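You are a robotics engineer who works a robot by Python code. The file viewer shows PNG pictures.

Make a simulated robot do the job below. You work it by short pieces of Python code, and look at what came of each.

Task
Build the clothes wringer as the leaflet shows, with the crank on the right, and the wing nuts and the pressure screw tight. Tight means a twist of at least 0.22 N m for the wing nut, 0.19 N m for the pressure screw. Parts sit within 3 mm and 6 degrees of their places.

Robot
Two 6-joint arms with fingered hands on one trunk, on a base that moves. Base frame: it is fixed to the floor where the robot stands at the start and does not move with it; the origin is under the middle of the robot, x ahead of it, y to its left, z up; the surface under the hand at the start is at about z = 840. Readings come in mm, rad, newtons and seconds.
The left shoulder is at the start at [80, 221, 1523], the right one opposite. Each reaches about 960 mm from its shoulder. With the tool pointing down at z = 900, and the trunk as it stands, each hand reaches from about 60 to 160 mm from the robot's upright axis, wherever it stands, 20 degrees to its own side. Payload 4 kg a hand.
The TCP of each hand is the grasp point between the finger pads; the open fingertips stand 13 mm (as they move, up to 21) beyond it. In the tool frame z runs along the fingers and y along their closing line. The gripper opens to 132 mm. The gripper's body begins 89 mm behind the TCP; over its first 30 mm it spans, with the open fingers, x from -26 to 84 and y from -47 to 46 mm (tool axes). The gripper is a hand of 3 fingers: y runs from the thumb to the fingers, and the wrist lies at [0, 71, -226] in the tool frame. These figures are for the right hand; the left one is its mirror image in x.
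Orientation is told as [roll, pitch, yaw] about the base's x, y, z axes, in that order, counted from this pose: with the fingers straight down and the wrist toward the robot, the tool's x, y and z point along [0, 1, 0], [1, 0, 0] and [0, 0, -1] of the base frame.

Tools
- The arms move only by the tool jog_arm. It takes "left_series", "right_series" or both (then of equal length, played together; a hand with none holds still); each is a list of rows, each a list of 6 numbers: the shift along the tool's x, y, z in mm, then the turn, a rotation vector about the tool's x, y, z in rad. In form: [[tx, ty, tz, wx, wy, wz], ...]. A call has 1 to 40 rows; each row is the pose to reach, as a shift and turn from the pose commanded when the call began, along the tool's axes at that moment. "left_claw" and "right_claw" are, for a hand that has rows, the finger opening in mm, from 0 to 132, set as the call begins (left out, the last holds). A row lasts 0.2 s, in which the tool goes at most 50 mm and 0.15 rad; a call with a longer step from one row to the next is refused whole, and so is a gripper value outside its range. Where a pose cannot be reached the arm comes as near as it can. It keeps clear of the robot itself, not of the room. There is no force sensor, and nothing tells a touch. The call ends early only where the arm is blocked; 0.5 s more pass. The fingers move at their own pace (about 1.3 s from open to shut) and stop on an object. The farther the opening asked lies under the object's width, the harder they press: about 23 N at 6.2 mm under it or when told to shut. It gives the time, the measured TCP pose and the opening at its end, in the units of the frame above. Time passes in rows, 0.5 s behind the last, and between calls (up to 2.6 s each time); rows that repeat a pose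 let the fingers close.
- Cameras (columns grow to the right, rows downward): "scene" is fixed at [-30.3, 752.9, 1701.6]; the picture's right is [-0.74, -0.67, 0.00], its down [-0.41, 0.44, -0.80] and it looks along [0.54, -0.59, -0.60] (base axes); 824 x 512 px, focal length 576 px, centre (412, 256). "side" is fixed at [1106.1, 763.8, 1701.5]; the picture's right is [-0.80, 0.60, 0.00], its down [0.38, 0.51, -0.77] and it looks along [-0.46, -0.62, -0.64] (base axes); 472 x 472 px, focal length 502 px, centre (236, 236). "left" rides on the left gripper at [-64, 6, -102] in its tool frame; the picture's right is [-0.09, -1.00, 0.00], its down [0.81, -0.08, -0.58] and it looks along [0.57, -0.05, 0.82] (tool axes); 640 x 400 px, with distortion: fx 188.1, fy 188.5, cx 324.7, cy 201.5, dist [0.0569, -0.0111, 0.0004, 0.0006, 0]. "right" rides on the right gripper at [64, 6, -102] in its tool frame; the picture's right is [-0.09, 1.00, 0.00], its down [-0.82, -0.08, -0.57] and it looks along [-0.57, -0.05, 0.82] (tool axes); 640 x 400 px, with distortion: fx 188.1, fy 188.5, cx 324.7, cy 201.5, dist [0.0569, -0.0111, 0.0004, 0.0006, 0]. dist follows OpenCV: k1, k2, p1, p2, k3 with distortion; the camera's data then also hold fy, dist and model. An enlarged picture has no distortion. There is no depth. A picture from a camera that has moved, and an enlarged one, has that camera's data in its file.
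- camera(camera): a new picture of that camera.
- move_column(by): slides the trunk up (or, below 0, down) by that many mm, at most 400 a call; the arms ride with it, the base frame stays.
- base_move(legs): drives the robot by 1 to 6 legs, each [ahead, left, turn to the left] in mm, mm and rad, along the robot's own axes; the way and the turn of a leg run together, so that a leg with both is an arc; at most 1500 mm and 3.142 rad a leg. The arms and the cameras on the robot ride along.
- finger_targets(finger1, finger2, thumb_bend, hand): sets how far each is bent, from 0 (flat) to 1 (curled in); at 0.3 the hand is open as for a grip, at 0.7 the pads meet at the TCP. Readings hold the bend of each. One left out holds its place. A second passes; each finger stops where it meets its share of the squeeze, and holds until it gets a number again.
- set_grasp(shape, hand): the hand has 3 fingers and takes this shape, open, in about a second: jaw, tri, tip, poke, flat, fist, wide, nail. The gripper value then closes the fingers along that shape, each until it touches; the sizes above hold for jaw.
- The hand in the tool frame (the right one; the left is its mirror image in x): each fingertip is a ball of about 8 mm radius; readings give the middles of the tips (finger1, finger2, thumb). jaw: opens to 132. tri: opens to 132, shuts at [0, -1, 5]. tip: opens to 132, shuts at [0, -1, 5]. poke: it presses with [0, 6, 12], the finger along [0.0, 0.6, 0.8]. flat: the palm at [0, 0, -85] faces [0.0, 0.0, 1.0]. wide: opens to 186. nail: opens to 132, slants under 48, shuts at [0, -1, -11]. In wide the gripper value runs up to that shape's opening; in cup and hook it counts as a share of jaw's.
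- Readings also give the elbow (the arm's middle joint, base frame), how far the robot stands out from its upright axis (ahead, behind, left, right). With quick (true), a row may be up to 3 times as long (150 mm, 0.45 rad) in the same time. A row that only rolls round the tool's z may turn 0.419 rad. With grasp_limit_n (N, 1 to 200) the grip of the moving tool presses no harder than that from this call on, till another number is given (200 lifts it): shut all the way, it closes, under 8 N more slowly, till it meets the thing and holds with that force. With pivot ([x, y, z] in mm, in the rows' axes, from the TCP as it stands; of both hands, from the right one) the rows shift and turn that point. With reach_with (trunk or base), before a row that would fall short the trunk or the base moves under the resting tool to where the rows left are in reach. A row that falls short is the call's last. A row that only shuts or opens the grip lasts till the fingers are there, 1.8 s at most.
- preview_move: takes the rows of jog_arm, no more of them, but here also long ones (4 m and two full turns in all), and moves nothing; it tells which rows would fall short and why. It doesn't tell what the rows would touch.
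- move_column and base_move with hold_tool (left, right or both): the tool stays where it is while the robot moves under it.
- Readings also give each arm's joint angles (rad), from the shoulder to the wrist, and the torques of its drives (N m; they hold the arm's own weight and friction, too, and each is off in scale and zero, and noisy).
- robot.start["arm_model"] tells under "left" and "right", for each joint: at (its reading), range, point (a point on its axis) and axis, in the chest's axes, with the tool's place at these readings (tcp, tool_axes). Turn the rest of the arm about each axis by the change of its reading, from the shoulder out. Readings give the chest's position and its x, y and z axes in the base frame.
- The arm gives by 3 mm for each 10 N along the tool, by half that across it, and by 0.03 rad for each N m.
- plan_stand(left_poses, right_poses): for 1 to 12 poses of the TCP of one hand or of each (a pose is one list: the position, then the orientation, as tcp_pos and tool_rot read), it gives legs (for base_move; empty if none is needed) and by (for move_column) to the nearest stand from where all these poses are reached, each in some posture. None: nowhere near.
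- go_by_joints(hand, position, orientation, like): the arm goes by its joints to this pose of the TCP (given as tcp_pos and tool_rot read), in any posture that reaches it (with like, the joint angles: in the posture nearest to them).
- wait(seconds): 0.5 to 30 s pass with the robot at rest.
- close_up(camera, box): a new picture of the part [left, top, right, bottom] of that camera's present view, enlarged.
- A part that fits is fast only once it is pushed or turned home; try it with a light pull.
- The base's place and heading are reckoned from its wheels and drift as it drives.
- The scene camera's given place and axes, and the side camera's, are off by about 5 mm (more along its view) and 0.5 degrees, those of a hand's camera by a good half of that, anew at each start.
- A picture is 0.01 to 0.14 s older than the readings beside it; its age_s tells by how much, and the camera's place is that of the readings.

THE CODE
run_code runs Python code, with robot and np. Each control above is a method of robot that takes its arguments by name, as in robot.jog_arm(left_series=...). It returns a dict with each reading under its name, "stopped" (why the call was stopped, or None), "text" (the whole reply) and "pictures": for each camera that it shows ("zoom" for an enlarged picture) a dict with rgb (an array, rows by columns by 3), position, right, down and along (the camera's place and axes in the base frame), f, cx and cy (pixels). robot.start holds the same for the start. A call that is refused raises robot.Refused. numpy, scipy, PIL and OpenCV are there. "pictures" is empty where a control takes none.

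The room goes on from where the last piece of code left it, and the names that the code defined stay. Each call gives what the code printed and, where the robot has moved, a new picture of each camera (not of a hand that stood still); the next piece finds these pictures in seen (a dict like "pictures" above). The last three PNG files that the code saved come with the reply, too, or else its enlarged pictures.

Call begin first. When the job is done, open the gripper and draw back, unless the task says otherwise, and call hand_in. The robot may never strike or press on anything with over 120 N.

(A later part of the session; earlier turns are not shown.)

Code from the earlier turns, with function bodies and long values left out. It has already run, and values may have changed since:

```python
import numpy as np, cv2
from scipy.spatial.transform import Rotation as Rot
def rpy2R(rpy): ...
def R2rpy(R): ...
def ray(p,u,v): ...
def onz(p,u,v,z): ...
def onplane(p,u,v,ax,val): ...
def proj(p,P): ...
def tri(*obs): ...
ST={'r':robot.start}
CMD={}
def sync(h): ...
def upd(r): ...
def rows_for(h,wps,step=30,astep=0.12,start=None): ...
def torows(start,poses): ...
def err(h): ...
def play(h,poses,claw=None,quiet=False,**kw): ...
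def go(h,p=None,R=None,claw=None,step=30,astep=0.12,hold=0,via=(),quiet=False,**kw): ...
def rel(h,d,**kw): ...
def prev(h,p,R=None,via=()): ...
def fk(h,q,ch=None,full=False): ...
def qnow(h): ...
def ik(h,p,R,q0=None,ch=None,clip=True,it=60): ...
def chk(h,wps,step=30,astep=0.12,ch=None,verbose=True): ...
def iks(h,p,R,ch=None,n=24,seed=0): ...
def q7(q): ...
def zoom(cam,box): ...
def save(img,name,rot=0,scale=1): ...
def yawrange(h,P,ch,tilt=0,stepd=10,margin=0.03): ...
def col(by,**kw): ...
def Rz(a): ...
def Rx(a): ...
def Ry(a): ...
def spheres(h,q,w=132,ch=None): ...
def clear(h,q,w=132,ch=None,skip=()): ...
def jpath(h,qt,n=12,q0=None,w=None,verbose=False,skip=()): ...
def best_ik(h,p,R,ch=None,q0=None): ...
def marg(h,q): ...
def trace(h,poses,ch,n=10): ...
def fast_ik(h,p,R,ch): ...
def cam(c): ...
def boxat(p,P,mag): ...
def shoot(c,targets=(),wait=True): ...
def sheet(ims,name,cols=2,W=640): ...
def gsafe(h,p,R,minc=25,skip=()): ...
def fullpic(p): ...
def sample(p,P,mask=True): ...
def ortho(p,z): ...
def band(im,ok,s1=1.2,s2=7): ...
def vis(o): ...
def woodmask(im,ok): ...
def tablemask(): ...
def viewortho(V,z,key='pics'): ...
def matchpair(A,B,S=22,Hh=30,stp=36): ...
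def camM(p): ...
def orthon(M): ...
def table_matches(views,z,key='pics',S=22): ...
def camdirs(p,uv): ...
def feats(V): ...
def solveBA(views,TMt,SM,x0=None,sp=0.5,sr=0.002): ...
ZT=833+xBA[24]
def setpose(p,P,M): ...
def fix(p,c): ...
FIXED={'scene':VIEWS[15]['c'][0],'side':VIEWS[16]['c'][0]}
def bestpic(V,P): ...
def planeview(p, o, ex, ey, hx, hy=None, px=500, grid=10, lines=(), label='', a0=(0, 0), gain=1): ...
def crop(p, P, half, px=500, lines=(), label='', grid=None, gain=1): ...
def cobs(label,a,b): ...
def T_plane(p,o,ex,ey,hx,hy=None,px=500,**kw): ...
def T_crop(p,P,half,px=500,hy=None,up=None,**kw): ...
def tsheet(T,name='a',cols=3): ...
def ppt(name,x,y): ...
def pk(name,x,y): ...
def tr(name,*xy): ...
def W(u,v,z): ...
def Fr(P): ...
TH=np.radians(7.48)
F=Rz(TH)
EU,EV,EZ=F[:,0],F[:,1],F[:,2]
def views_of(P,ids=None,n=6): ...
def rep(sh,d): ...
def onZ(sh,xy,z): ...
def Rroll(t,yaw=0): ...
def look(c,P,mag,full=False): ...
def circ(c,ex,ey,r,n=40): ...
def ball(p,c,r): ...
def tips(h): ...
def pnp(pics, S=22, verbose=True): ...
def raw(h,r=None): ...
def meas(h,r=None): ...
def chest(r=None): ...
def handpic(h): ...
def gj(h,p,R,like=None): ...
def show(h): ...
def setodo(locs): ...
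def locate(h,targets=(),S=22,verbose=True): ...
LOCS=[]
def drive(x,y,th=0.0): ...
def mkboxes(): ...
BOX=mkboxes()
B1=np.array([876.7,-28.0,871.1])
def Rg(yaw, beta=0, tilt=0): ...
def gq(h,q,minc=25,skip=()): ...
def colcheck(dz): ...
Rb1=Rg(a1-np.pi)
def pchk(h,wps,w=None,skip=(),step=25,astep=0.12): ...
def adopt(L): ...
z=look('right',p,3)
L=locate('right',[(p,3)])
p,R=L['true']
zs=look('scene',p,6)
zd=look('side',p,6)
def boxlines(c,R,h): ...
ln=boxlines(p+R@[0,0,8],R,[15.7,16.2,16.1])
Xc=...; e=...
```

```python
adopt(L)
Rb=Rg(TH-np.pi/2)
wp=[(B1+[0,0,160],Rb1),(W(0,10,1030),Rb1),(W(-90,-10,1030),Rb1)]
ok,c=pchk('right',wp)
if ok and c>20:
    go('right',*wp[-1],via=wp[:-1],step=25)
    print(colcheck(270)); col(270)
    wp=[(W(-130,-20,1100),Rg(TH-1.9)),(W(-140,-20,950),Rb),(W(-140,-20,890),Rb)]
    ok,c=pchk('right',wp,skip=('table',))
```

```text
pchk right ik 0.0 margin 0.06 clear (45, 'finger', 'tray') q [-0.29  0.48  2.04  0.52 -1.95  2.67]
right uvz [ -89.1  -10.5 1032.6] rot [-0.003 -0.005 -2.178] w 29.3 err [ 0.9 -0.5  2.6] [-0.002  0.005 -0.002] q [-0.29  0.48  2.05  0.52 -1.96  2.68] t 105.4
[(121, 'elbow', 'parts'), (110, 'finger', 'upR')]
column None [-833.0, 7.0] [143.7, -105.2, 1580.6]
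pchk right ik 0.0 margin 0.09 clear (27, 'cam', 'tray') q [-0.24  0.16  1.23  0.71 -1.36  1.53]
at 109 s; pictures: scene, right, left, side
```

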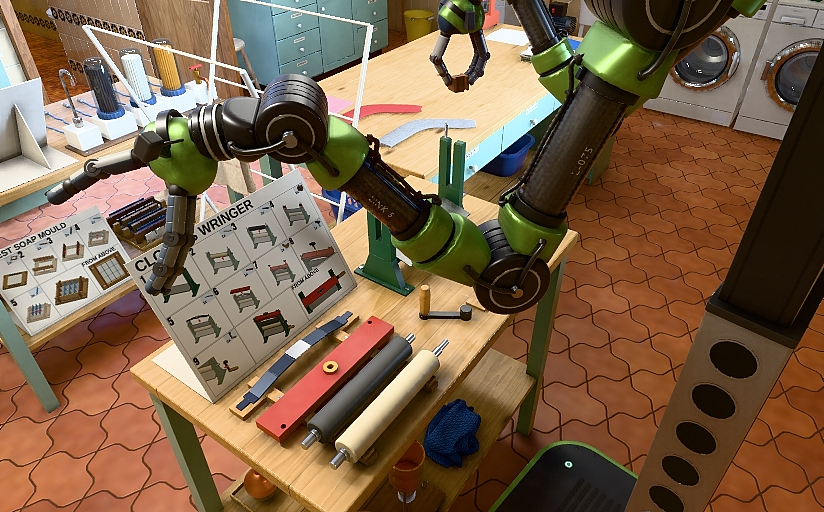

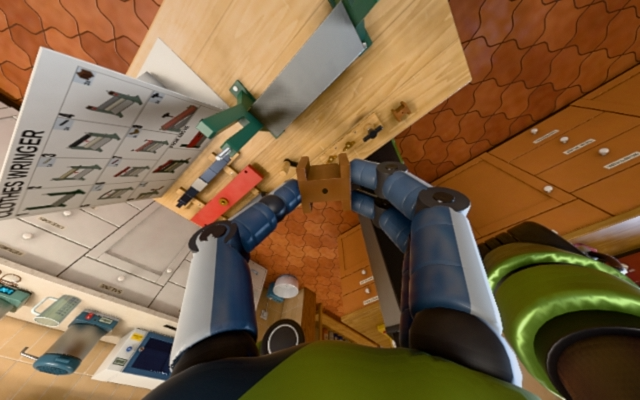

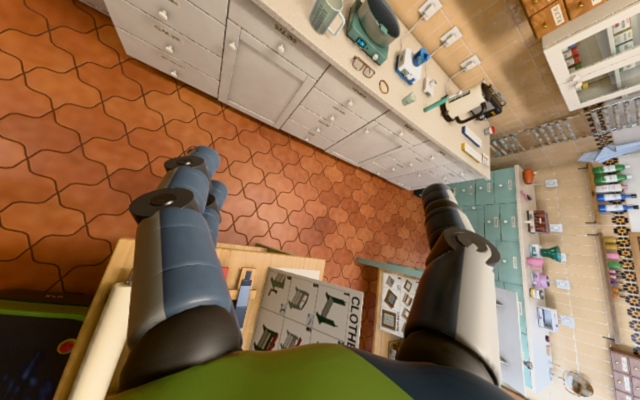

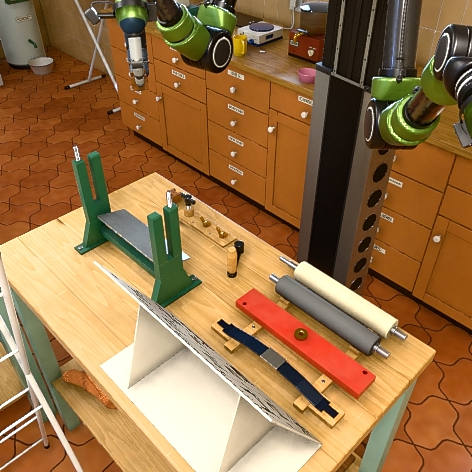

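```python
wp=[(W(-140,0,1100),Rg(TH-1.9)),(W(-162,10,950),Rb),(W(-162,10,890),Rb)]
ok,c=pchk('right',wp,skip=('table',))
go('right',*wp[-1],via=wp[:-1],step=25)
L=locate('right',[(W(-150,0,ZT),2)])
if L: adopt(L)
go('right',W(-162,10,874),Rb,step=8)
go('right',W(-162,10,868.8),Rb,step=2)
go('right',claw=55,hold=3)
go('right',W(-162,10,930),Rb,step=15)
L=locate('right',[(W(-158,10,860),3)])
tsheet([T_plane(L['pics'][1],W(-160,10,871.1),-EV,EU,35,grid=5,px=600,a0=(-10,-160))],'a',1)
```

```text
pchk right ik 0.0 margin 0.09 clear (28, 'finger', 'screw') q [-0.32  0.1   1.29  0.71 -1.32  1.6 ]
right uvz [-161.7   10.3  892. ] rot [ 0.002  0.001 -1.571] w 28.7 err [0.3 0.3 2. ] [ 0.001 -0.002 -0.   ] q [-0.31  0.09  1.32  0.71 -1.33  1.61] t 113.7
pnp n 89 med 0.03 sd [0.21 0.12 0.08 0.16 0.39 0.06]
right true-believed TCP [ 0.81 -1.71  0.35] rot [-0.002 -0.002  0.   ]
right uvz [-163.9   11.5  871.7] rot [-0.003  0.007 -1.571] w 28.6 err [-1.9  1.5 -2.3] [ 0.007  0.003 -0.   ] q [-0.32  0.11  1.24  0.73 -1.28  1.57] t 115.4
right uvz [-162.1   11.3  869.6] rot [-0.003  0.007 -1.571] w 28.7 err [-0.1  1.3  0.8] [ 0.007  0.003 -0.   ] q [-0.32  0.11  1.22  0.73 -1.27  1.56] t 116.2
right uvz [-162.1   11.3  868. ] rot [-0.003  0.007 -1.571] w 55.0 err [-0.1  1.3 -0.8] [ 0.007  0.003 -0.   ] q [-0.32  0.11  1.22  0.73 -1.27  1.56] t 117.9
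right uvz [-162.    11.7  930.3] rot [-0.003  0.007 -1.571] w 55.0 err [0.  1.7 0.3] [ 0.007  0.003 -0.   ] q [-0.32  0.07  1.46  0.7  -1.42  1.69] t 120.2
pnp n 113 med 0.03 sd [0.25 0.12 0.1  0.14 0.38 0.05]
right true-believed TCP [ 0.91 -1.98 -0.14] rot [-0.001  0.    -0.   ]
at 121 s; pictures: scene, right, side, a.png
```

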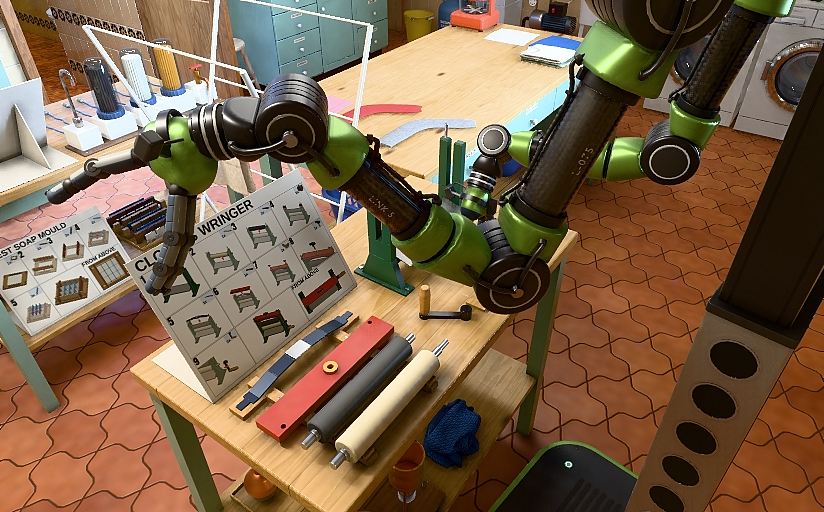

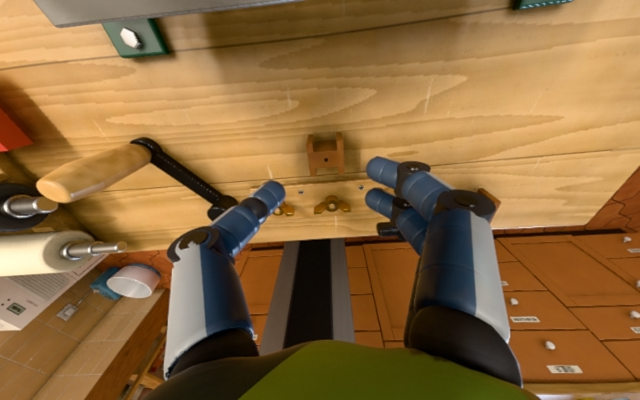

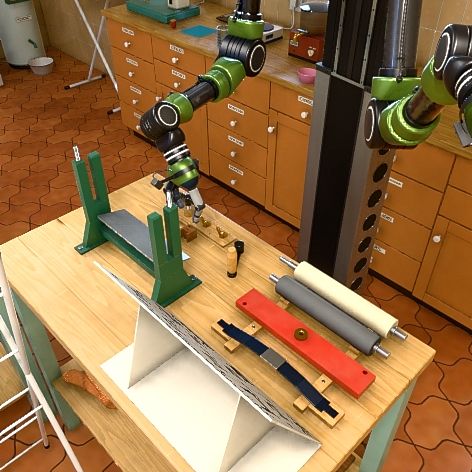

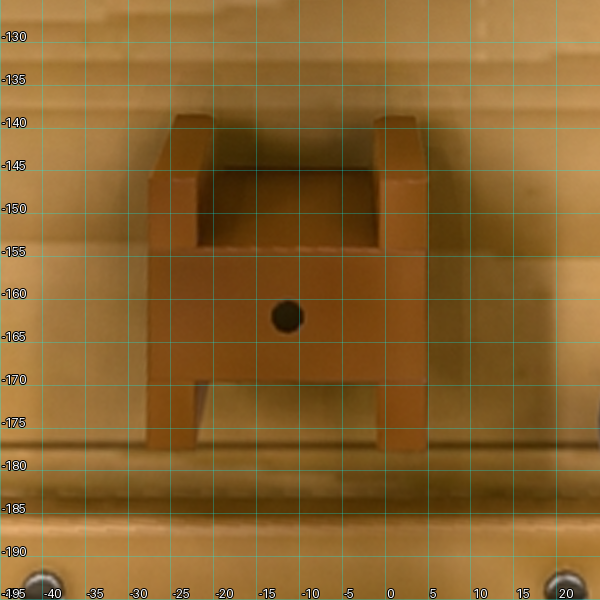

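```python
setodo(LOCS[-2:])
BOX['blk']=(W(-162,11,855),F,np.array([17,17,17.]))
def camT(h):
    a=robot.start['pictures'][h]; p0,Ra=raw(h,robot.start); return Ra.T@(a['position']-p0),orthon(Ra.T@camM(a))
def obs_poses(h,C,T,lift=0.25,w=132,skip=()):
    # poses that put the hand's camera at C with T a little above the picture's middle
    tc,Mc=camT(h); d=np.array(T,float)-C; d/=np.linalg.norm(d); dt=Mc@np.array([0,-np.sin(lift),np.cos(lift)])
    R1=Rot.align_vectors([d],[dt])[0].as_matrix(); out=[]
    for a in np.radians(np.arange(0,360,20)):
        R=Rot.from_rotvec(d*a).as_matrix()@R1; p=C-R@tc
        for q in fast_ik(h,p,R,chest())[:1]:
            c=clear(h,q,w,skip=skip); out.append((min(marg(h,q),0.4)+min(c[0],60)/150-0.03*np.abs(q-qnow(h)).sum(),p,R,q,c))
    return sorted(out,key=lambda x:-x[0])
go('right',W(-162,0,1080),Rg(TH-1.8),claw=132,step=30)
O=obs_poses('right',W(-30,-380,1200),W(0,-150,1060))
for o in O[:4]: print(round(o[0],2),Fr(o[1]).round(0),o[2][:,2].round(2),o[3].round(2),o[4],jpath('right',o[3]))
ch=chest()
for name,P in (('cream',W(-247.2,444.4,877)),('up',W(-200,400,1000)),('mid',W(-150,250,1120)),('mid2',W(-120,100,1160)),('front',W(-70,0,1160)),('top',W(0,0,1150)),('slot top',W(0,0,1100)),('upper',W(0,0,1016)),('lower',W(0,0,968))):
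    s=''
    for t in (0.4,0.6,0.8,1.0,1.2,1.4):
        qs=fast_ik('left',P,Rroll(t),ch); s+=(f' {marg("left",qs[0]):5.2f}' if qs else '    --')
    print(name.ljust(9),s)
```

```text
ODO 0.0022 [ 1.06 -1.89  0.  ] resid [array([-0.1,  0.1,  0.4]), array([ 0.1, -0.1, -0.1])]
right uvz [-160.4    1.9 1077.9] rot [-0.005  0.002 -1.796] w 131.4 err [ 1.6  1.9 -2.1] [0.003 0.004 0.004] q [-0.31  0.05  1.92  0.64 -1.63  2.13] t 122.6
0.72 [ -32. -268. 1156.] [ 0.23  0.66 -0.71] [ 0.5   0.33  1.44  1.38 -1.43  2.18] (107, 'finger', 'studR') (24, 'finger', 'studR')
0.72 [ -24. -267. 1159.] [ 0.13  0.63 -0.76] [ 0.45  0.36  1.5   1.11 -1.36  2.58] (111, 'finger', 'studR') (11, 'finger', 'studR')
0.71 [ -38. -271. 1150.] [ 0.31  0.71 -0.63] [ 0.54  0.36  1.31  1.58 -1.59  1.8 ] (107, 'finger', 'studR') (40, 'finger', 'studR')
0.56 [   5. -276. 1150.] [-0.3   0.7  -0.64] [ 0.31  0.79  0.89  0.33 -1.62 -2.55] (111, 'finger', 'studR') (0, 'finger', 'studR')
cream       0.35  0.58  0.75  0.72  0.63  0.48
up            --  0.20  0.47  0.52  0.57  0.56
mid           --    --  0.08  0.22  0.26  0.34
mid2          --    --    --  0.15  0.37  0.42
front         --    --    --  0.17  0.38  0.59
top           --    --  0.07  0.26  0.47  0.69
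slot top      --  0.04  0.20  0.39  0.61  0.82
upper       0.15  0.28  0.44  0.63  0.84  1.04
lower       0.31  0.43  0.59  0.78  0.98  1.02
at 123 s; pictures: scene, right, side
```

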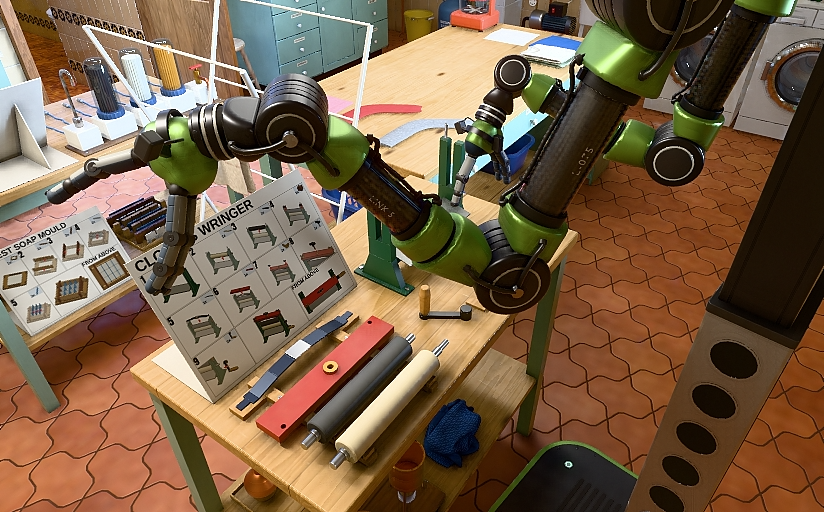

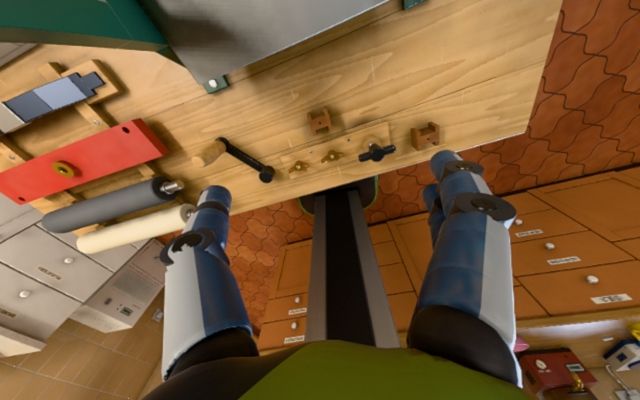

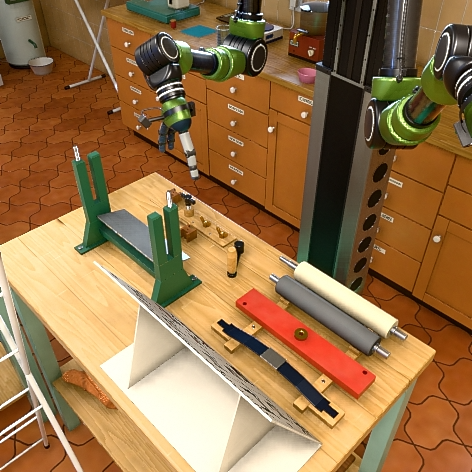

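```python
O=obs_poses('right',W(-30,-410,1190),W(0,-150,1060))
o=O[0]; OBSR=(o[1],o[2]); print(Fr(o[1]),o[3],o[4])
wp=[(W(-170,-290,1160),Rg(TH-1.8)),OBSR]
ok,c=pchk('right',wp)
if ok and c>30: go('right',*wp[-1],via=wp[:-1],step=40)
PC=W(-247.2,443.5,877.0); Rp=Rroll(0.62)
if gsafe('left',PC-Rp[:,2]*130,Rp):
    go('left',PC-Rp[:,2]*45,Rp,claw=57,step=20,hold=3)
    p,R=meas('left'); print(ST['r']['left_fingertips'])
    zl=look('left',PC,2); zs=look('scene',PC,5); zd=look('side',PC,5)
    tsheet([T_crop(q,p,75,520,lines=[ball(q,t,8) for t in tips('left')]+[circ(PC,EU,EZ,24),circ(PC+EU*64,EU,EZ,24)]) for q in (zl,zs,zd)],'a',3)
```

```text
[ -32.67  -294.707 1155.386] [ 0.55   0.399  1.316  1.436 -1.464  2.188] (133, 'finger', 'studR')
pchk right ik 58.8 margin 0.0 clear (100, 'finger', 'upR') q [ 0.55  0.4   1.32  1.44 -1.46  2.19]
refused it found no way there; nothing moved
at 123 s; pictures: scene, side
```

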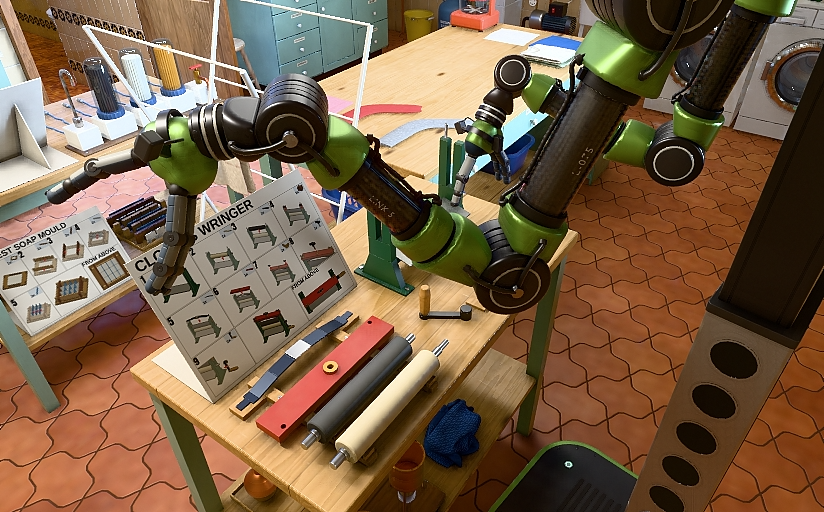

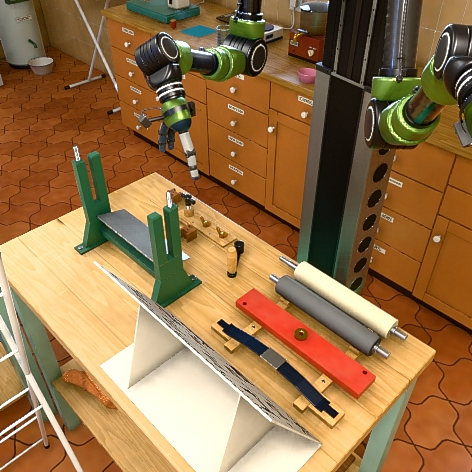

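```python
def jposes(h,qs,end=None,step=40,astep=0.13):
    q0=qnow(h); P0,Q0=fk(h,q0); seq=[]; qa=q0
    for qb in qs:
        qb=np.array(qb,float); seq+=[qa+(qb-qa)*s for s in np.linspace(0,1,61)[1:]]; qa=qb
    P1,Q1=fk(h,seq[-1]); end=end or (P1,Q1)
    d0,d1=CMD[h][0]-P0,end[0]-P1; r0=Rot.from_matrix(CMD[h][1]@Q0.T).as_rotvec(); r1=Rot.from_matrix(end[1]@Q1.T).as_rotvec()
    allp=[]
    for i,q in enumerate(seq):
        s=(i+1)/len(seq); P,Q=fk(h,q); allp.append((P+d0*(1-s)+d1*s,Rot.from_rotvec(r0*(1-s)+r1*s).as_matrix()@Q))
    out=[];last=CMD[h];prv=None
    for P,Q in allp:
        if prv is not None and (np.linalg.norm(P-last[0])>step or Rot.from_matrix(last[1].T@Q).magnitude()>astep): out.append(prv); last=prv
        prv=(P,Q)
    out.append(allp[-1]); return out
def jmove(h,qs,end=None,minc=25,skip=(),dry=False,**kw):
    qa=qnow(h);c=(1e9,)
    for qb in qs:
        cc=jpath(h,np.array(qb,float),q0=qa,skip=skip); qa=np.array(qb,float); c=min(c,cc,key=lambda x:x[0])
    print('jmove clear',c)
    if c[0]<minc or dry: return False
    r=play(h,jposes(h,qs,end,**kw)); return not r['stopped']
def jgo(h,p,R,via=(),**kw):
    qs=[q for q in fast_ik(h,p,R,chest()) if q[4]<0]
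    if not qs: print('no ik'); return False
    q0=via[-1] if len(via) else qnow(h); qt=min(qs,key=lambda q:np.abs(q-q0).sum()); print('target q',qt.round(2))
    return jmove(h,list(via)+[qt],(np.array(p,float),R),**kw)
print(qnow('right'))
jgo('right',*OBSR,via=[np.array([0.2,0.15,2.0,0.9,-1.6,2.15])],dry=True)
jgo('left',PC-Rp[:,2]*130,Rp,dry=True)
q=fast_ik('left',PC-Rp[:,2]*130,Rp,chest())[0]; jpath('left',q,verbose=True)
```

```text
[-0.309  0.051  1.915  0.637 -1.632  2.128]
target q [ 0.55  0.4   1.32  1.44 -1.46  2.19]
jmove clear (57, 'finger', 'studR')
target q [ 1.05 -0.55  2.13 -0.06 -1.63 -0.92]
jmove clear (74, 'finger', 'parts')
[ 553.  598. 1353.] [-0.78  0.51 -2.91] (285, 'elbow', 'parts')
[ 522.  602. 1321.] [-0.94  0.25 -3.01] (285, 'elbow', 'parts')
[ 495.  601. 1293.] [-1.05 -0.01 -3.1 ] (288, 'elbow', 'parts')
[ 475.  597. 1268.] [-1.12 -0.29  3.09] (293, 'elbow', 'parts')
[ 462.  588. 1243.] [-1.15 -0.55  2.97] (294, 'finger', 'leaflet')
[ 454.  575. 1216.] [-1.12 -0.8   2.78] (268, 'finger', 'parts')
[ 449.  556. 1185.] [-0.96 -1.01  2.47] (222, 'finger', 'parts')
[ 446.  529. 1150.] [-0.61 -1.13  1.96] (177, 'finger', 'parts')
[ 442.  495. 1113.] [-0.17 -1.12  1.33] (134, 'finger', 'parts')
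[ 435.  452. 1075.] [ 0.09 -1.01  0.86] (99, 'finger', 'parts')
[ 423.  400. 1038.] [ 0.16 -0.86  0.55] (74, 'finger', 'parts')
[ 405.  342. 1007.] [ 0.11 -0.73  0.32] (75, 'finger', 'parts')
[381. 277. 983.] [ 0.   -0.62  0.13] (101, 'finger', 'parts')
at 123 s; pictures: none, as the robot has not moved
```

```python
jgo('right',*OBSR,via=[np.array([0.2,0.15,2.0,0.9,-1.6,2.15])])
if jgo('left',PC-Rp[:,2]*130,Rp):
    go('left',PC-Rp[:,2]*45,Rp,claw=57,step=20,hold=3)
    p,R=meas('left'); print(ST['r']['left_fingertips'])
    zl=look('left',PC,2); zs=look('scene',PC,5); zd=look('side',PC,5)
    tsheet([T_crop(q,p,75,520,lines=[ball(q,t,8) for t in tips('left')]+[circ(PC,EU,EZ,24),circ(PC+EU*64,EU,EZ,24)]) for q in (zl,zs,zd)],'a',3)
```

```text
target q [ 0.55  0.4   1.32  1.44 -1.46  2.19]
jmove clear (57, 'finger', 'studR')
right uvz [ -30.8 -293.  1150.7] rot [-0.595  0.653 -2.822] w 131.4 err [ 1.9  1.7 -4.7] [0.006 0.003 0.001] q [ 0.55  0.39  1.32  1.44 -1.47  2.18] t 125.8
target q [ 1.06 -0.54  2.13 -0.06 -1.64 -0.93]
jmove clear (75, 'finger', 'parts')
left uvz [-310.4  465.1  991.8] rot [ 0.056 -0.65   0.074] w 131.2 err [12.3 21.6  9. ] [ 0.046 -0.028  0.107] q [ 1.06 -0.53  2.14 -0.06 -1.61 -0.82] t 133.0
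left uvz [-307.7  465.7  987.2] rot [ 0.056 -0.65   0.074] w 90.7 err [-34.4  22.2  73.6] [ 0.046 -0.028  0.107] q [ 1.05 -0.52  2.13 -0.06 -1.6  -0.81] t 133.7
[[-12.3, 53.2, 4.9], [12.1, 53.0, 5.6], [0.1, -54.1, 3.7]]
at 134 s; pictures: scene, right, left, side, a.png
```

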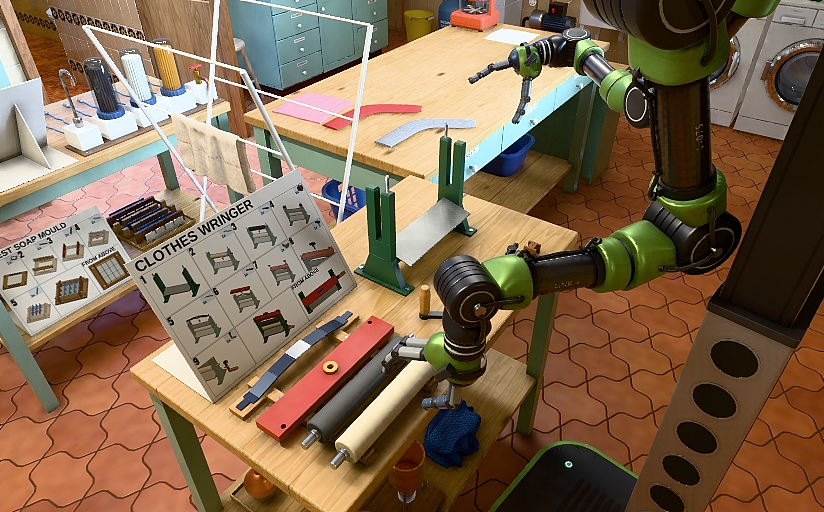

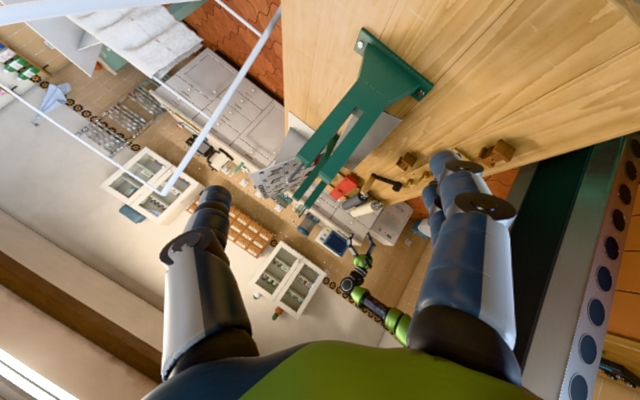

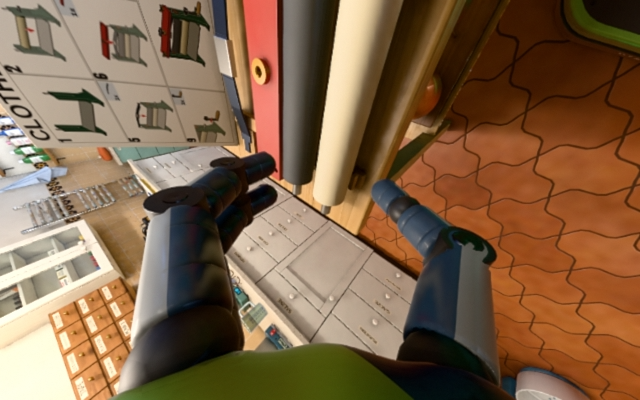

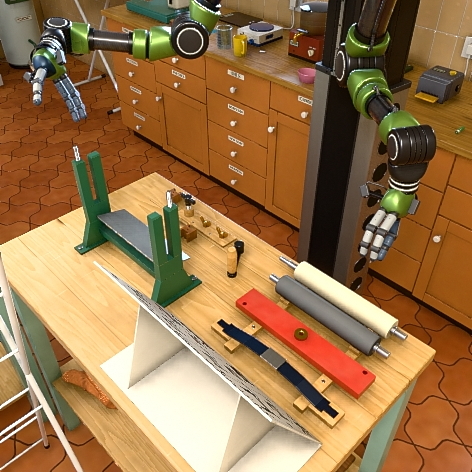

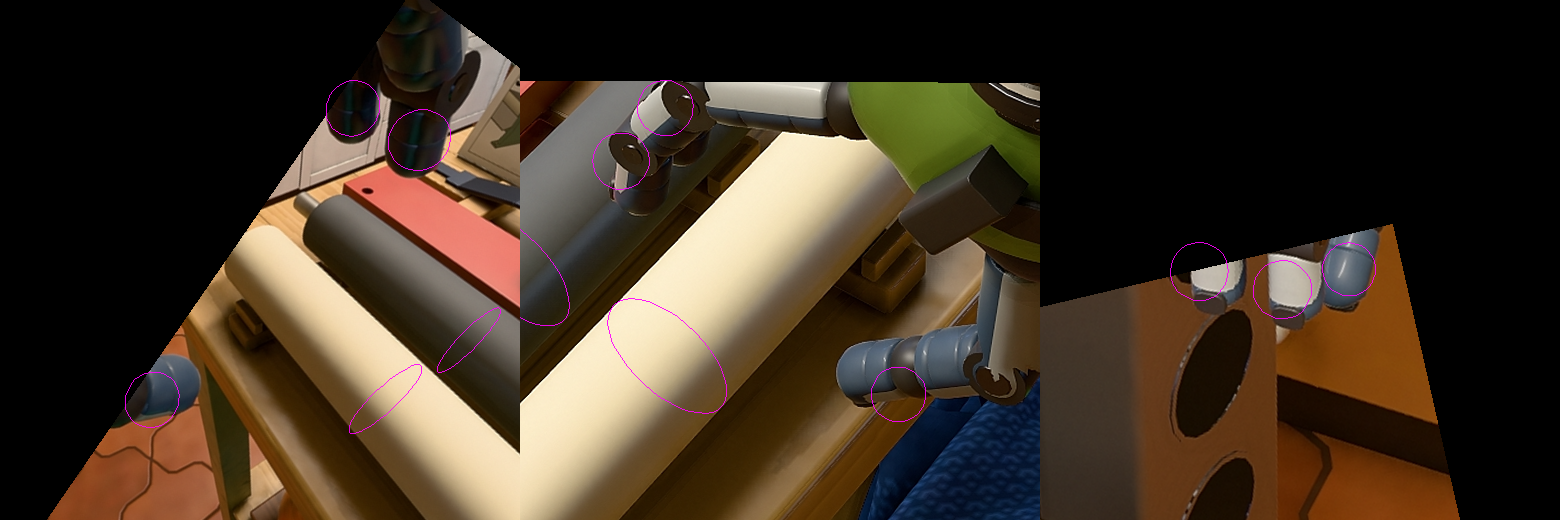

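```python
print(ST['r']['text'][:500]); print([k for k in ST['r'].keys()])
upd(robot.wait(seconds=1)); sync('left')
r=robot.preview_move(left_series=torows(CMD['left'],rows_for('left',[(PC-Rp[:,2]*45,Rp)],60,0.2))); print(r['text'])
c0,C0=chest()
def stand(bx,by,dz=0): return (np.array([bx+3.,by+3,1581+dz]),np.eye(3))
for bx,by,dz in ((0,130,0),(0,160,0),(40,160,0),(40,160,-80)):
    s=''
    for P,t in ((W(-247.2,444.4,877),0.6),(W(-247.2,444.4,960),0.3),(W(-183.4,444.4,877),0.3),(W(-200,444.4,1160),0),(W(-102.9,444.4,866),0),(W(-17.8,444.2,876),0)):
        qs=fast_ik('left',P,Rroll(t,np.pi),stand(bx,by,dz)); s+=(f' m{marg("left",qs[0]):.2f} q2{qs[0][1]:5.2f} q7{qs[0][5]:5.2f}|' if qs else ' -- |')
    print(bx,by,dz,s)
for bx,by,dz in ((140,-110,0),(140,-50,0),(140,0,0),(140,-50,-60)):
    s=''
    for P,t in ((W(-200,200,1160),0),(W(0,0,1160),0),(W(0,0,1080),0),(W(0,0,968),0)):
        qs=fast_ik('left',P,Rroll(t,np.pi),stand(bx,by,dz)); s+=(f' m{marg("left",qs[0]):.2f} q4{qs[0][2]:5.2f} q7{qs[0][5]:5.2f}|' if qs else ' -- |')
    print(bx,by,dz,s)
```

```text
clock: 133.7
left_tcp_pos: [392.7, 302.2, 987.2]
left_tool_rot: [0.056, -0.65, 0.202]
left_width: 90.7
left_shape: jaw
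left_bend: [0.43, 0.43, 0.43]
left_fingertips: [[-12.3, 53.2, 4.9], [12.1, 53.0, 5.6], [0.1, -54.1, 3.7]]
left_joint angles: [1.047, -0.525, 0.0, 2.128, -0.063, -1.604, -0.81]
left_joint torques: [-0.92, -0.03, -1.85, 8.51, 0.56, 0.12, -0.01]
left_elbow: [142.0, -18.8, 1237.9]
left hand out of reach, approached as far as the arm can: row 1 (row 1: the arm would meet the robot's 
['stopped', 'text', 'clock', 'left_tcp_pos', 'left_tool_rot', 'left_width', 'left_shape', 'left_bend', 'left_fingertips', 'left_joint angles', 'left_joint torques', 'left_elbow', 'left hand out of reach, approached as far as the arm can', 'right_tcp_pos', 'right_tool_rot', 'right_width', 'right_shape', 'right_bend', 'right_fingertips', 'right_joint angles', 'right_joint torques', 'right_elbow', "left joints allow a turn about the tool's z of", 'trunk travel left (down, up)', 'robot x, y, heading', 'stands out', 'chest position', 'chest axes', 'pictures']
left hand would fall short: row 1, 2 (row 1: the arm would meet the robot's body; short by 41.0 mm and 0.052 rad; another posture of the arm reaches the last pose; with reach_with the robot looks for a place from which the rows are in reach)
left fingertips at the last pose, as now bent (base frame): [[463.0, 278.0, 931.0], [460.0, 301.0, 931.0], [401.0, 282.0, 889.0]]
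0 130 0  m0.85 q2-0.30 q7 2.03| m0.65 q2-0.32 q7-2.35| m0.81 q2-0.10 q7-2.20| m0.11 q2 0.07 q7-2.89| m0.29 q2 0.28 q7-2.71| m0.20 q2 0.73 q7-2.54|
0 160 0  m0.88 q2-0.27 q7-1.16| m0.76 q2-0.29 q7-2.23| m0.93 q2-0.08 q7-2.07| m0.18 q2 0.09 q7-2.82| m0.40 q2 0.29 q7-2.60| -- |
40 160 0  m0.81 q2-0.35 q7-1.15| m0.69 q2-0.38 q7-2.13| m0.97 q2-0.18 q7-2.01| m0.20 q2-0.01 q7-2.80| m0.40 q2 0.17 q7-2.60| m0.37 q2 0.44 q7-2.63|
40 160 -80  m0.71 q2-0.45 q7-1.48| m0.45 q2-0.40 q7-2.33| m0.70 q2-0.24 q7-2.30| m0.13 q2 0.14 q7-2.88| m0.29 q2 0.11 q7-2.71| m0.24 q2 0.34 q7-2.76|
140 -110 0  m0.14 q4 2.43 q7-2.82| m0.40 q4 1.55 q7-2.60| m0.48 q4 1.40 q7-2.52| m0.63 q4 1.06 q7-2.37|
140 -50 0  m0.19 q4 2.37 q7-2.67| m0.50 q4 1.42 q7-2.50| m0.59 q4 1.26 q7-2.41| m0.78 q4 0.88 q7-2.22|
140 0 0  m0.26 q4 2.30 q7-2.56| m0.59 q4 1.28 q7-2.41| m0.69 q4 1.11 q7-2.31| m0.61 q4 0.64 q7-2.08|
140 -50 -60  m0.10 q4 2.47 q7-2.75| m0.44 q4 1.50 q7-2.56| m0.52 q4 1.39 q7-2.48| m0.67 q4 1.12 q7-2.34|
at 135 s; pictures: scene, left, side
```

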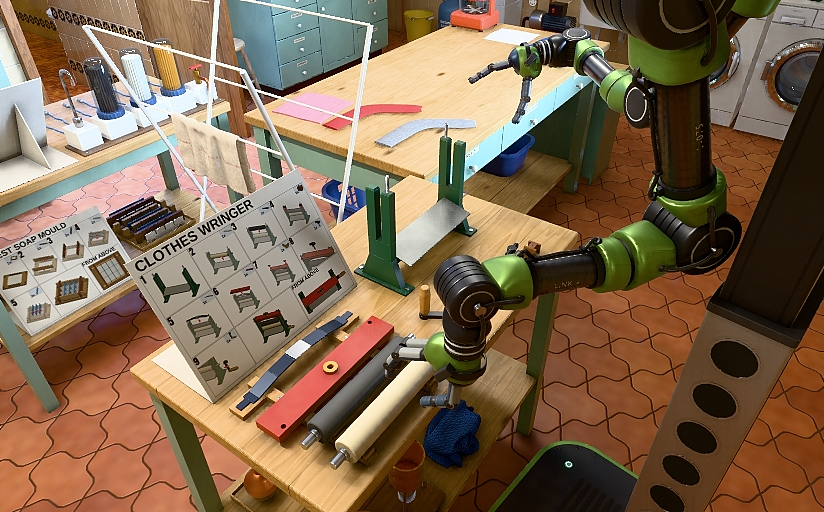

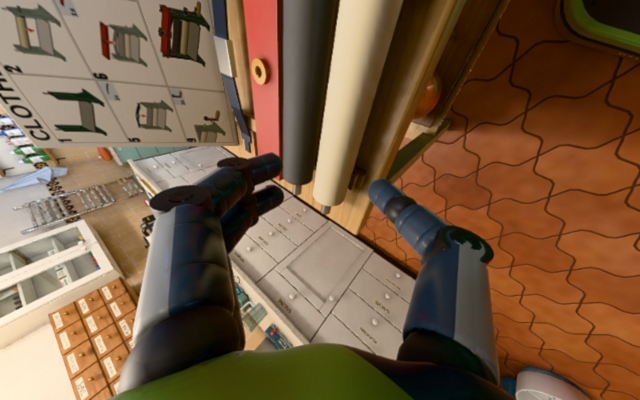

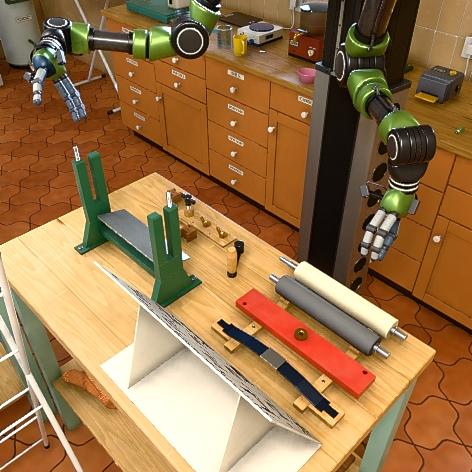

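```python
def short(r): return [k+': '+str(r[k]) for k in r if 'out of reach' in k or 'short' in k]
class Halt(Exception): pass
def play(h,poses,claw=None,quiet=False,**kw):
    for i in range(0,len(poses),40):
        ch=poses[i:i+40]
        a={h+'_series':torows(CMD[h],ch)}
        if claw is not None and i==0: a[h+'_claw']=float(claw)
        r=upd(robot.jog_arm(**a,**kw)); CMD[h]=ch[-1]
        if r['stopped'] or short(r):
            print('STOPPED',r['stopped'],short(r)); show(h); sync(h); raise Halt()
    if not quiet: show(h)
    return r
QPR=np.array([0.9,0.25,2.15,0.3,-1.0,2.4])
jmove('right',[QPR])
for bx,by,dz in ((0,160,-120),(0,160,-200),(0,200,-120),(0,200,-200),(-40,160,-160)):
    s=''
    for P,t in ((W(-247.2,444.4,877),0.55),(W(-280,444.4,930),0.55),(W(-247.2,444.4,960),0.),(W(-183.4,444.4,877),0.25)):
        qs=fast_ik('left',P,Rroll(t,np.pi),stand(bx,by,dz)); s+=(f' {qs[0].round(2)}|' if qs else ' -- |')
    print(bx,by,dz,s)
```

```text
jmove clear (161, 'finger', 'studR')
right uvz [-245.8 -650.8 1339.6] rot [0.649 0.584 2.854] w 131.4 err [ 3.7 -0.1 -5.1] [0.007 0.008 0.001] q [ 0.9   0.25  2.14  0.3  -1.    2.4 ] t 139.6
0 160 -120  [-0.53 -0.38  1.87 -1.16 -0.69 -1.84]| [-0.63 -0.47  2.08 -1.08 -0.83 -1.94]| [-0.32 -0.11  2.09 -0.29 -1.34 -2.71]| [-0.31 -0.13  1.79 -0.49 -0.82 -2.52]|
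0 160 -200  [-0.53 -0.4   2.11 -0.94 -0.8  -2.13]| [-0.62 -0.46  2.3  -0.92 -0.96 -2.2 ]| [-0.32 -0.02  2.25 -0.28 -1.58 -2.79]| [-0.31 -0.11  2.   -0.41 -1.04 -2.65]|
0 200 -120  [-0.67 -0.32  1.82 -1.19 -0.82 -1.78]| [-0.77 -0.4   2.03 -1.12 -0.96 -1.89]| [-0.44 -0.07  2.05 -0.36 -1.37 -2.61]| [-0.42 -0.09  1.75 -0.58 -0.88 -2.4 ]|
0 200 -200  [-0.66 -0.34  2.07 -1.01 -0.92 -2.05]| [-0.76 -0.38  2.25 -0.99 -1.08 -2.14]| [-0.43  0.02  2.2  -0.35 -1.61 -2.7 ]| [-0.42 -0.07  1.96 -0.5  -1.08 -2.54]|
-40 160 -160  [-0.45 -0.3   1.92 -0.97 -0.69 -2.09]| [-0.53 -0.37  2.13 -0.91 -0.83 -2.18]| [-0.29  0.02  2.07 -0.26 -1.44 -2.78]| [-0.28 -0.02  1.8  -0.42 -0.91 -2.63]|
at 140 s; pictures: scene, right, side
```

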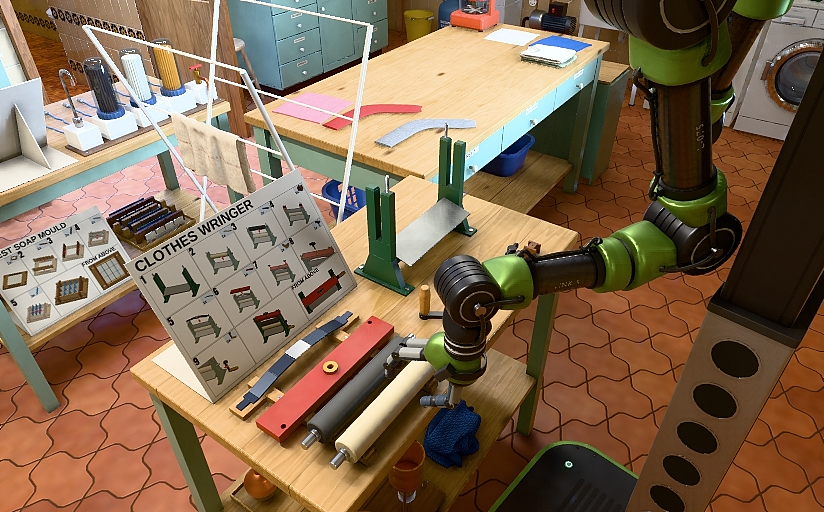

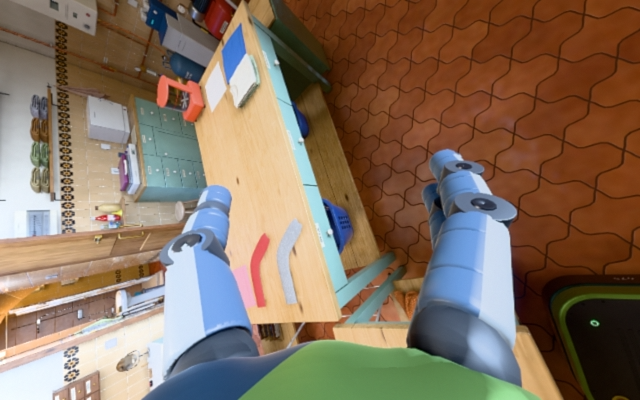

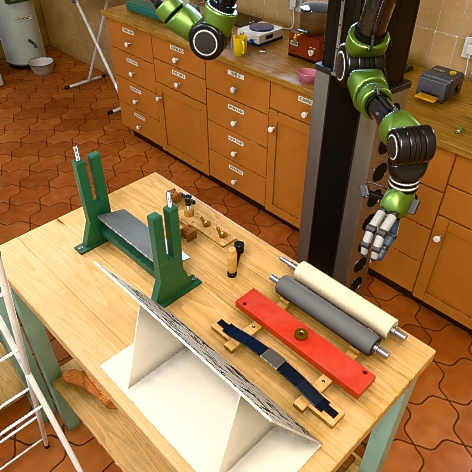

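```python
print('stove corner',onz(FIXED['scene'],792,385,900),onz(FIXED['scene'],735,505,900))
drive(0,180)
Rv=Rroll(0,np.pi)
if jgo('left',W(-215,400,1100),Rv):
    print(colcheck(-100)); col(-100)
    L=locate('left',[(W(-130,60,ZT),3)])
    if L: setodo([L])
```

```text
stove corner [ -58.86 -210.02  900.  ] [-62.507  94.14  900.   ]
base [-3.7, 179.9, -0.016] None
target q [-0.41  0.04  1.98 -0.35 -1.42 -2.64]
jmove clear (103, 'finger', 'parts')
STOPPED None ["left hand out of reach, approached as far as the arm can: row 1 (row 1: the arm would meet the robot's body; short by 13.0 mm and 0.105 rad)"]
left uvz [-402.8  764.5  985.6] rot [ 0.057 -0.648  0.048] w 56.6 err [-187.8  364.5 -114.4] [ 0.978  0.107 -2.917] q [ 1.04 -0.52  2.12 -0.06 -1.6  -0.81] t 143.0
Traceback (most recent call last):
  File "code51", line 5, in <module>
    if jgo('left',W(-215,400,1100),Rv):
       ~~~^^^^^^^^^^^^^^^^^^^^^^^^^^^^
  File "code47", line 27, in jgo
    return jmove(h,list(via)+[qt],(np.array(p,float),R),**kw)
  File "code47", line 22, in jmove
    r=play(h,jposes(h,qs,end,**kw)); return not r['stopped']
  File "code50", line 11, in play
    print('STOPPED',r['stopped'],short(r)); show(h); sync(h); raise Halt()
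                                                              ^^^^^^^^^^^^
Halt
at 143 s; pictures: scene, right, left, side
```

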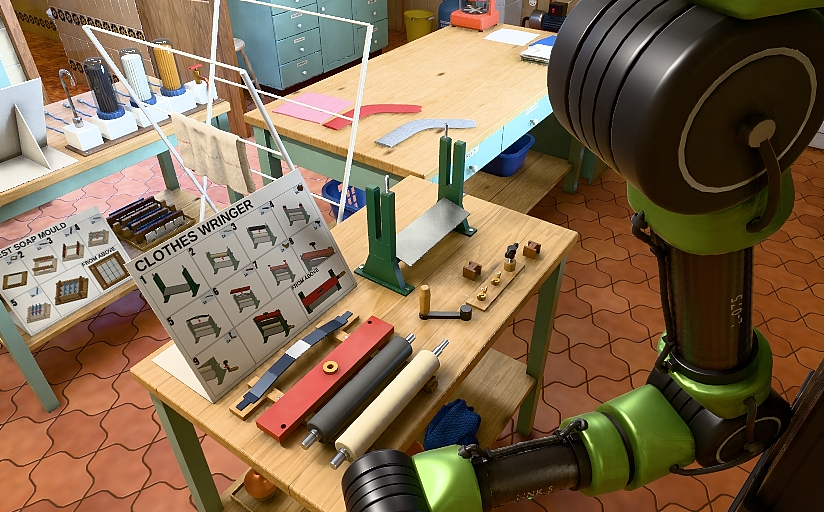

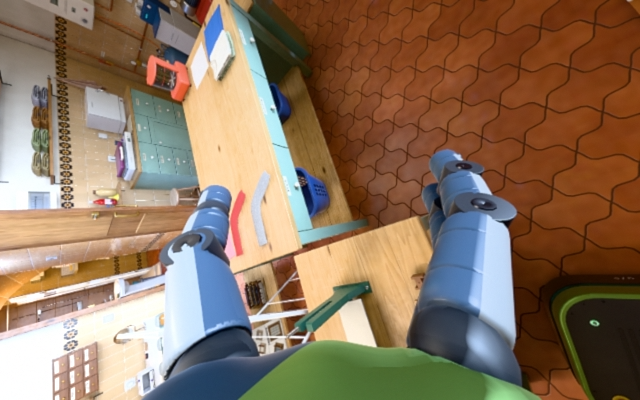

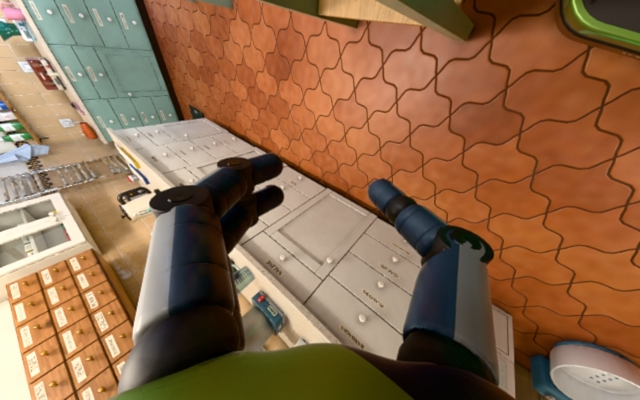

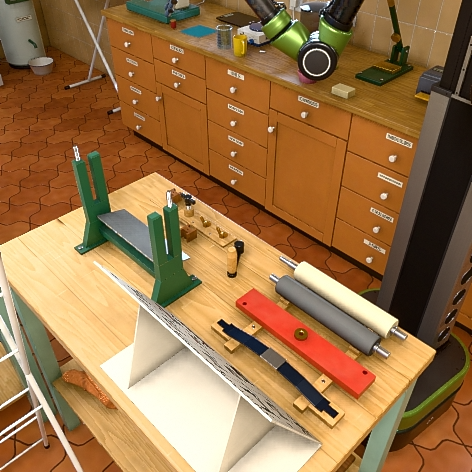

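```python
if jgo('left',W(-215,400,1100),Rv,via=[np.array([1.04,-0.1,2.05,-0.06,-1.6,-0.81]),np.array([0.2,0.0,2.05,-0.2,-1.5,-2.0])]):
    print(colcheck(-100)); col(-100)
    L=locate('left',[(W(-130,60,ZT),3)])
    if L: setodo([L])
```

```text
target q [-0.41  0.04  1.99 -0.35 -1.42 -2.64]
jmove clear (183, 'finger', 'parts')
left uvz [-216.5  397.7 1102.3] rot [-0.004  0.003  3.137] w 56.6 err [-1.5 -2.3  2.3] [ 0.004 -0.003 -0.005] q [-0.43  0.03  2.01 -0.36 -1.43 -2.64] t 150.6
[(88, 'finger', 'parts'), (343, 'upper', 'other wrist')]
column None [-733.0, 107.0] [2.3, 177.0, 1482.7]
pnp n 122 med 0.04 sd [0.18 0.14 0.2  0.07 0.15 0.06]
left true-believed TCP [1.66 5.11 1.22] rot [0.001 0.001 0.004]
ODO 0.0059 [3.63 1.43 0.  ] resid [array([0. , 0. , 1.2])]
at 153 s; pictures: scene, right, left, side, 210_zoom.png
```

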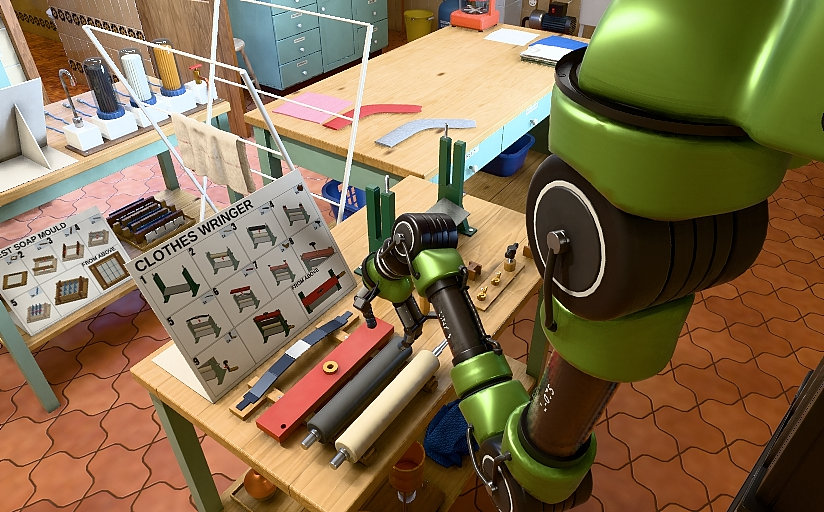

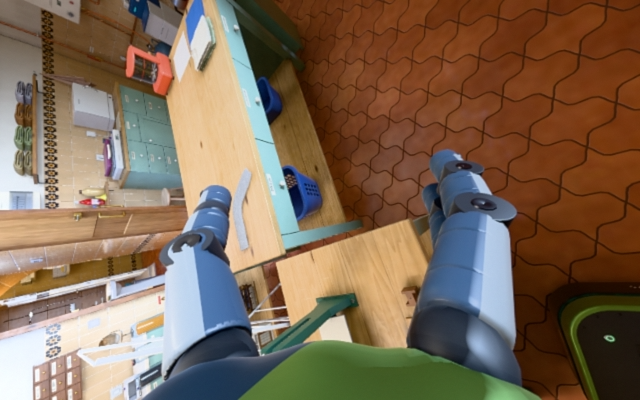

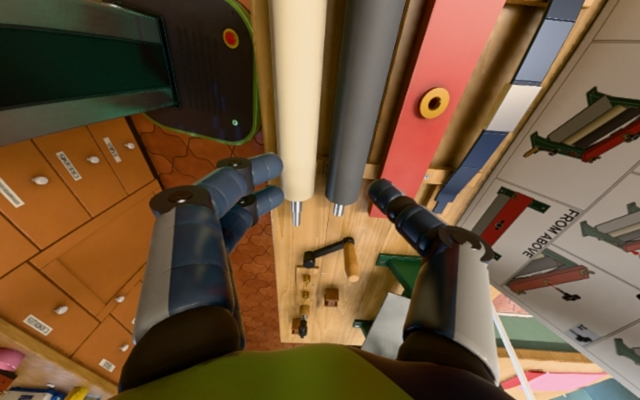

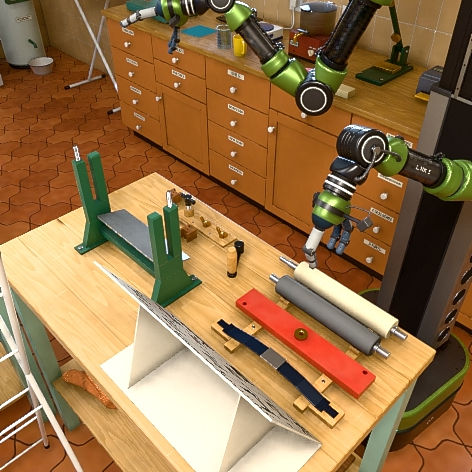

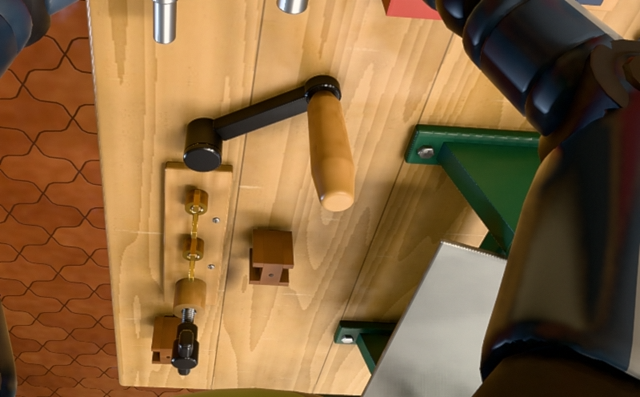

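```python
def goto(h,p,R=None,tol=0.8,n=2,**kw):
    # go, then trim by the readings (free air only)
    p=np.array(p,float); R=CMD[h][1] if R is None else R; q=kw.pop('quiet',False); go(h,p,R,quiet=True,**kw)
    for i in range(n):
        e,a=err(h)
        if np.linalg.norm(e)<tol and np.linalg.norm(a)<0.005: break
        sync(h); go(h,p,R,quiet=True,hold=1)
    if not q: show(h)
sync('left')
PC=W(-247.2,443.0,877.0); Rp=Rroll(0.55,np.pi)
wp=[(PC-Rp[:,2]*90,Rp),(PC-Rp[:,2]*32,Rp)]
print(pchk('left',wp+[(PC,Rp)],skip=('parts',)))
goto('left',*wp[1],via=wp[:1],claw=56,step=20)
p,R=meas('left'); print(ST['r']['left_fingertips'])
zl=look('left',PC-EV*60,2); zs=look('scene',PC,5); zd=look('side',PC,5)
rl=[circ(PC,EU,EZ,24),circ(PC+EU*63.8,EU,EZ,24),circ(W(-247.2,318,877),EU,EZ,24),circ(W(-183.4,318,877),EU,EZ,24),circ(W(-247.2,258,877),EU,EZ,5.8)]
tsheet([T_crop(q,p+R[:,2]*15,75,520,lines=[ball(q,t,8) for t in tips('left')]+rl) for q in (zl,zs,zd)],'a',3)
```

```text
pchk left ik 0.0 margin 0.43 clear (6, 'finger', 'table') q [-0.58 -0.35  1.78 -1.24 -0.73 -1.72]
(np.True_, 6)
left uvz [-262.9  444.5  904.4] rot [ 0.004  0.557 -3.135] w 56.2 err [1.  1.5 0.1] [-0.003 -0.007  0.005] q [-0.65 -0.41  1.9  -1.21 -0.82 -1.76] t 156.5
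[[-12.1, 35.6, 4.9], [11.7, 35.4, 5.3], [-0.7, -37.1, 4.5]]
at 156 s; pictures: scene, left, side, a.png
```

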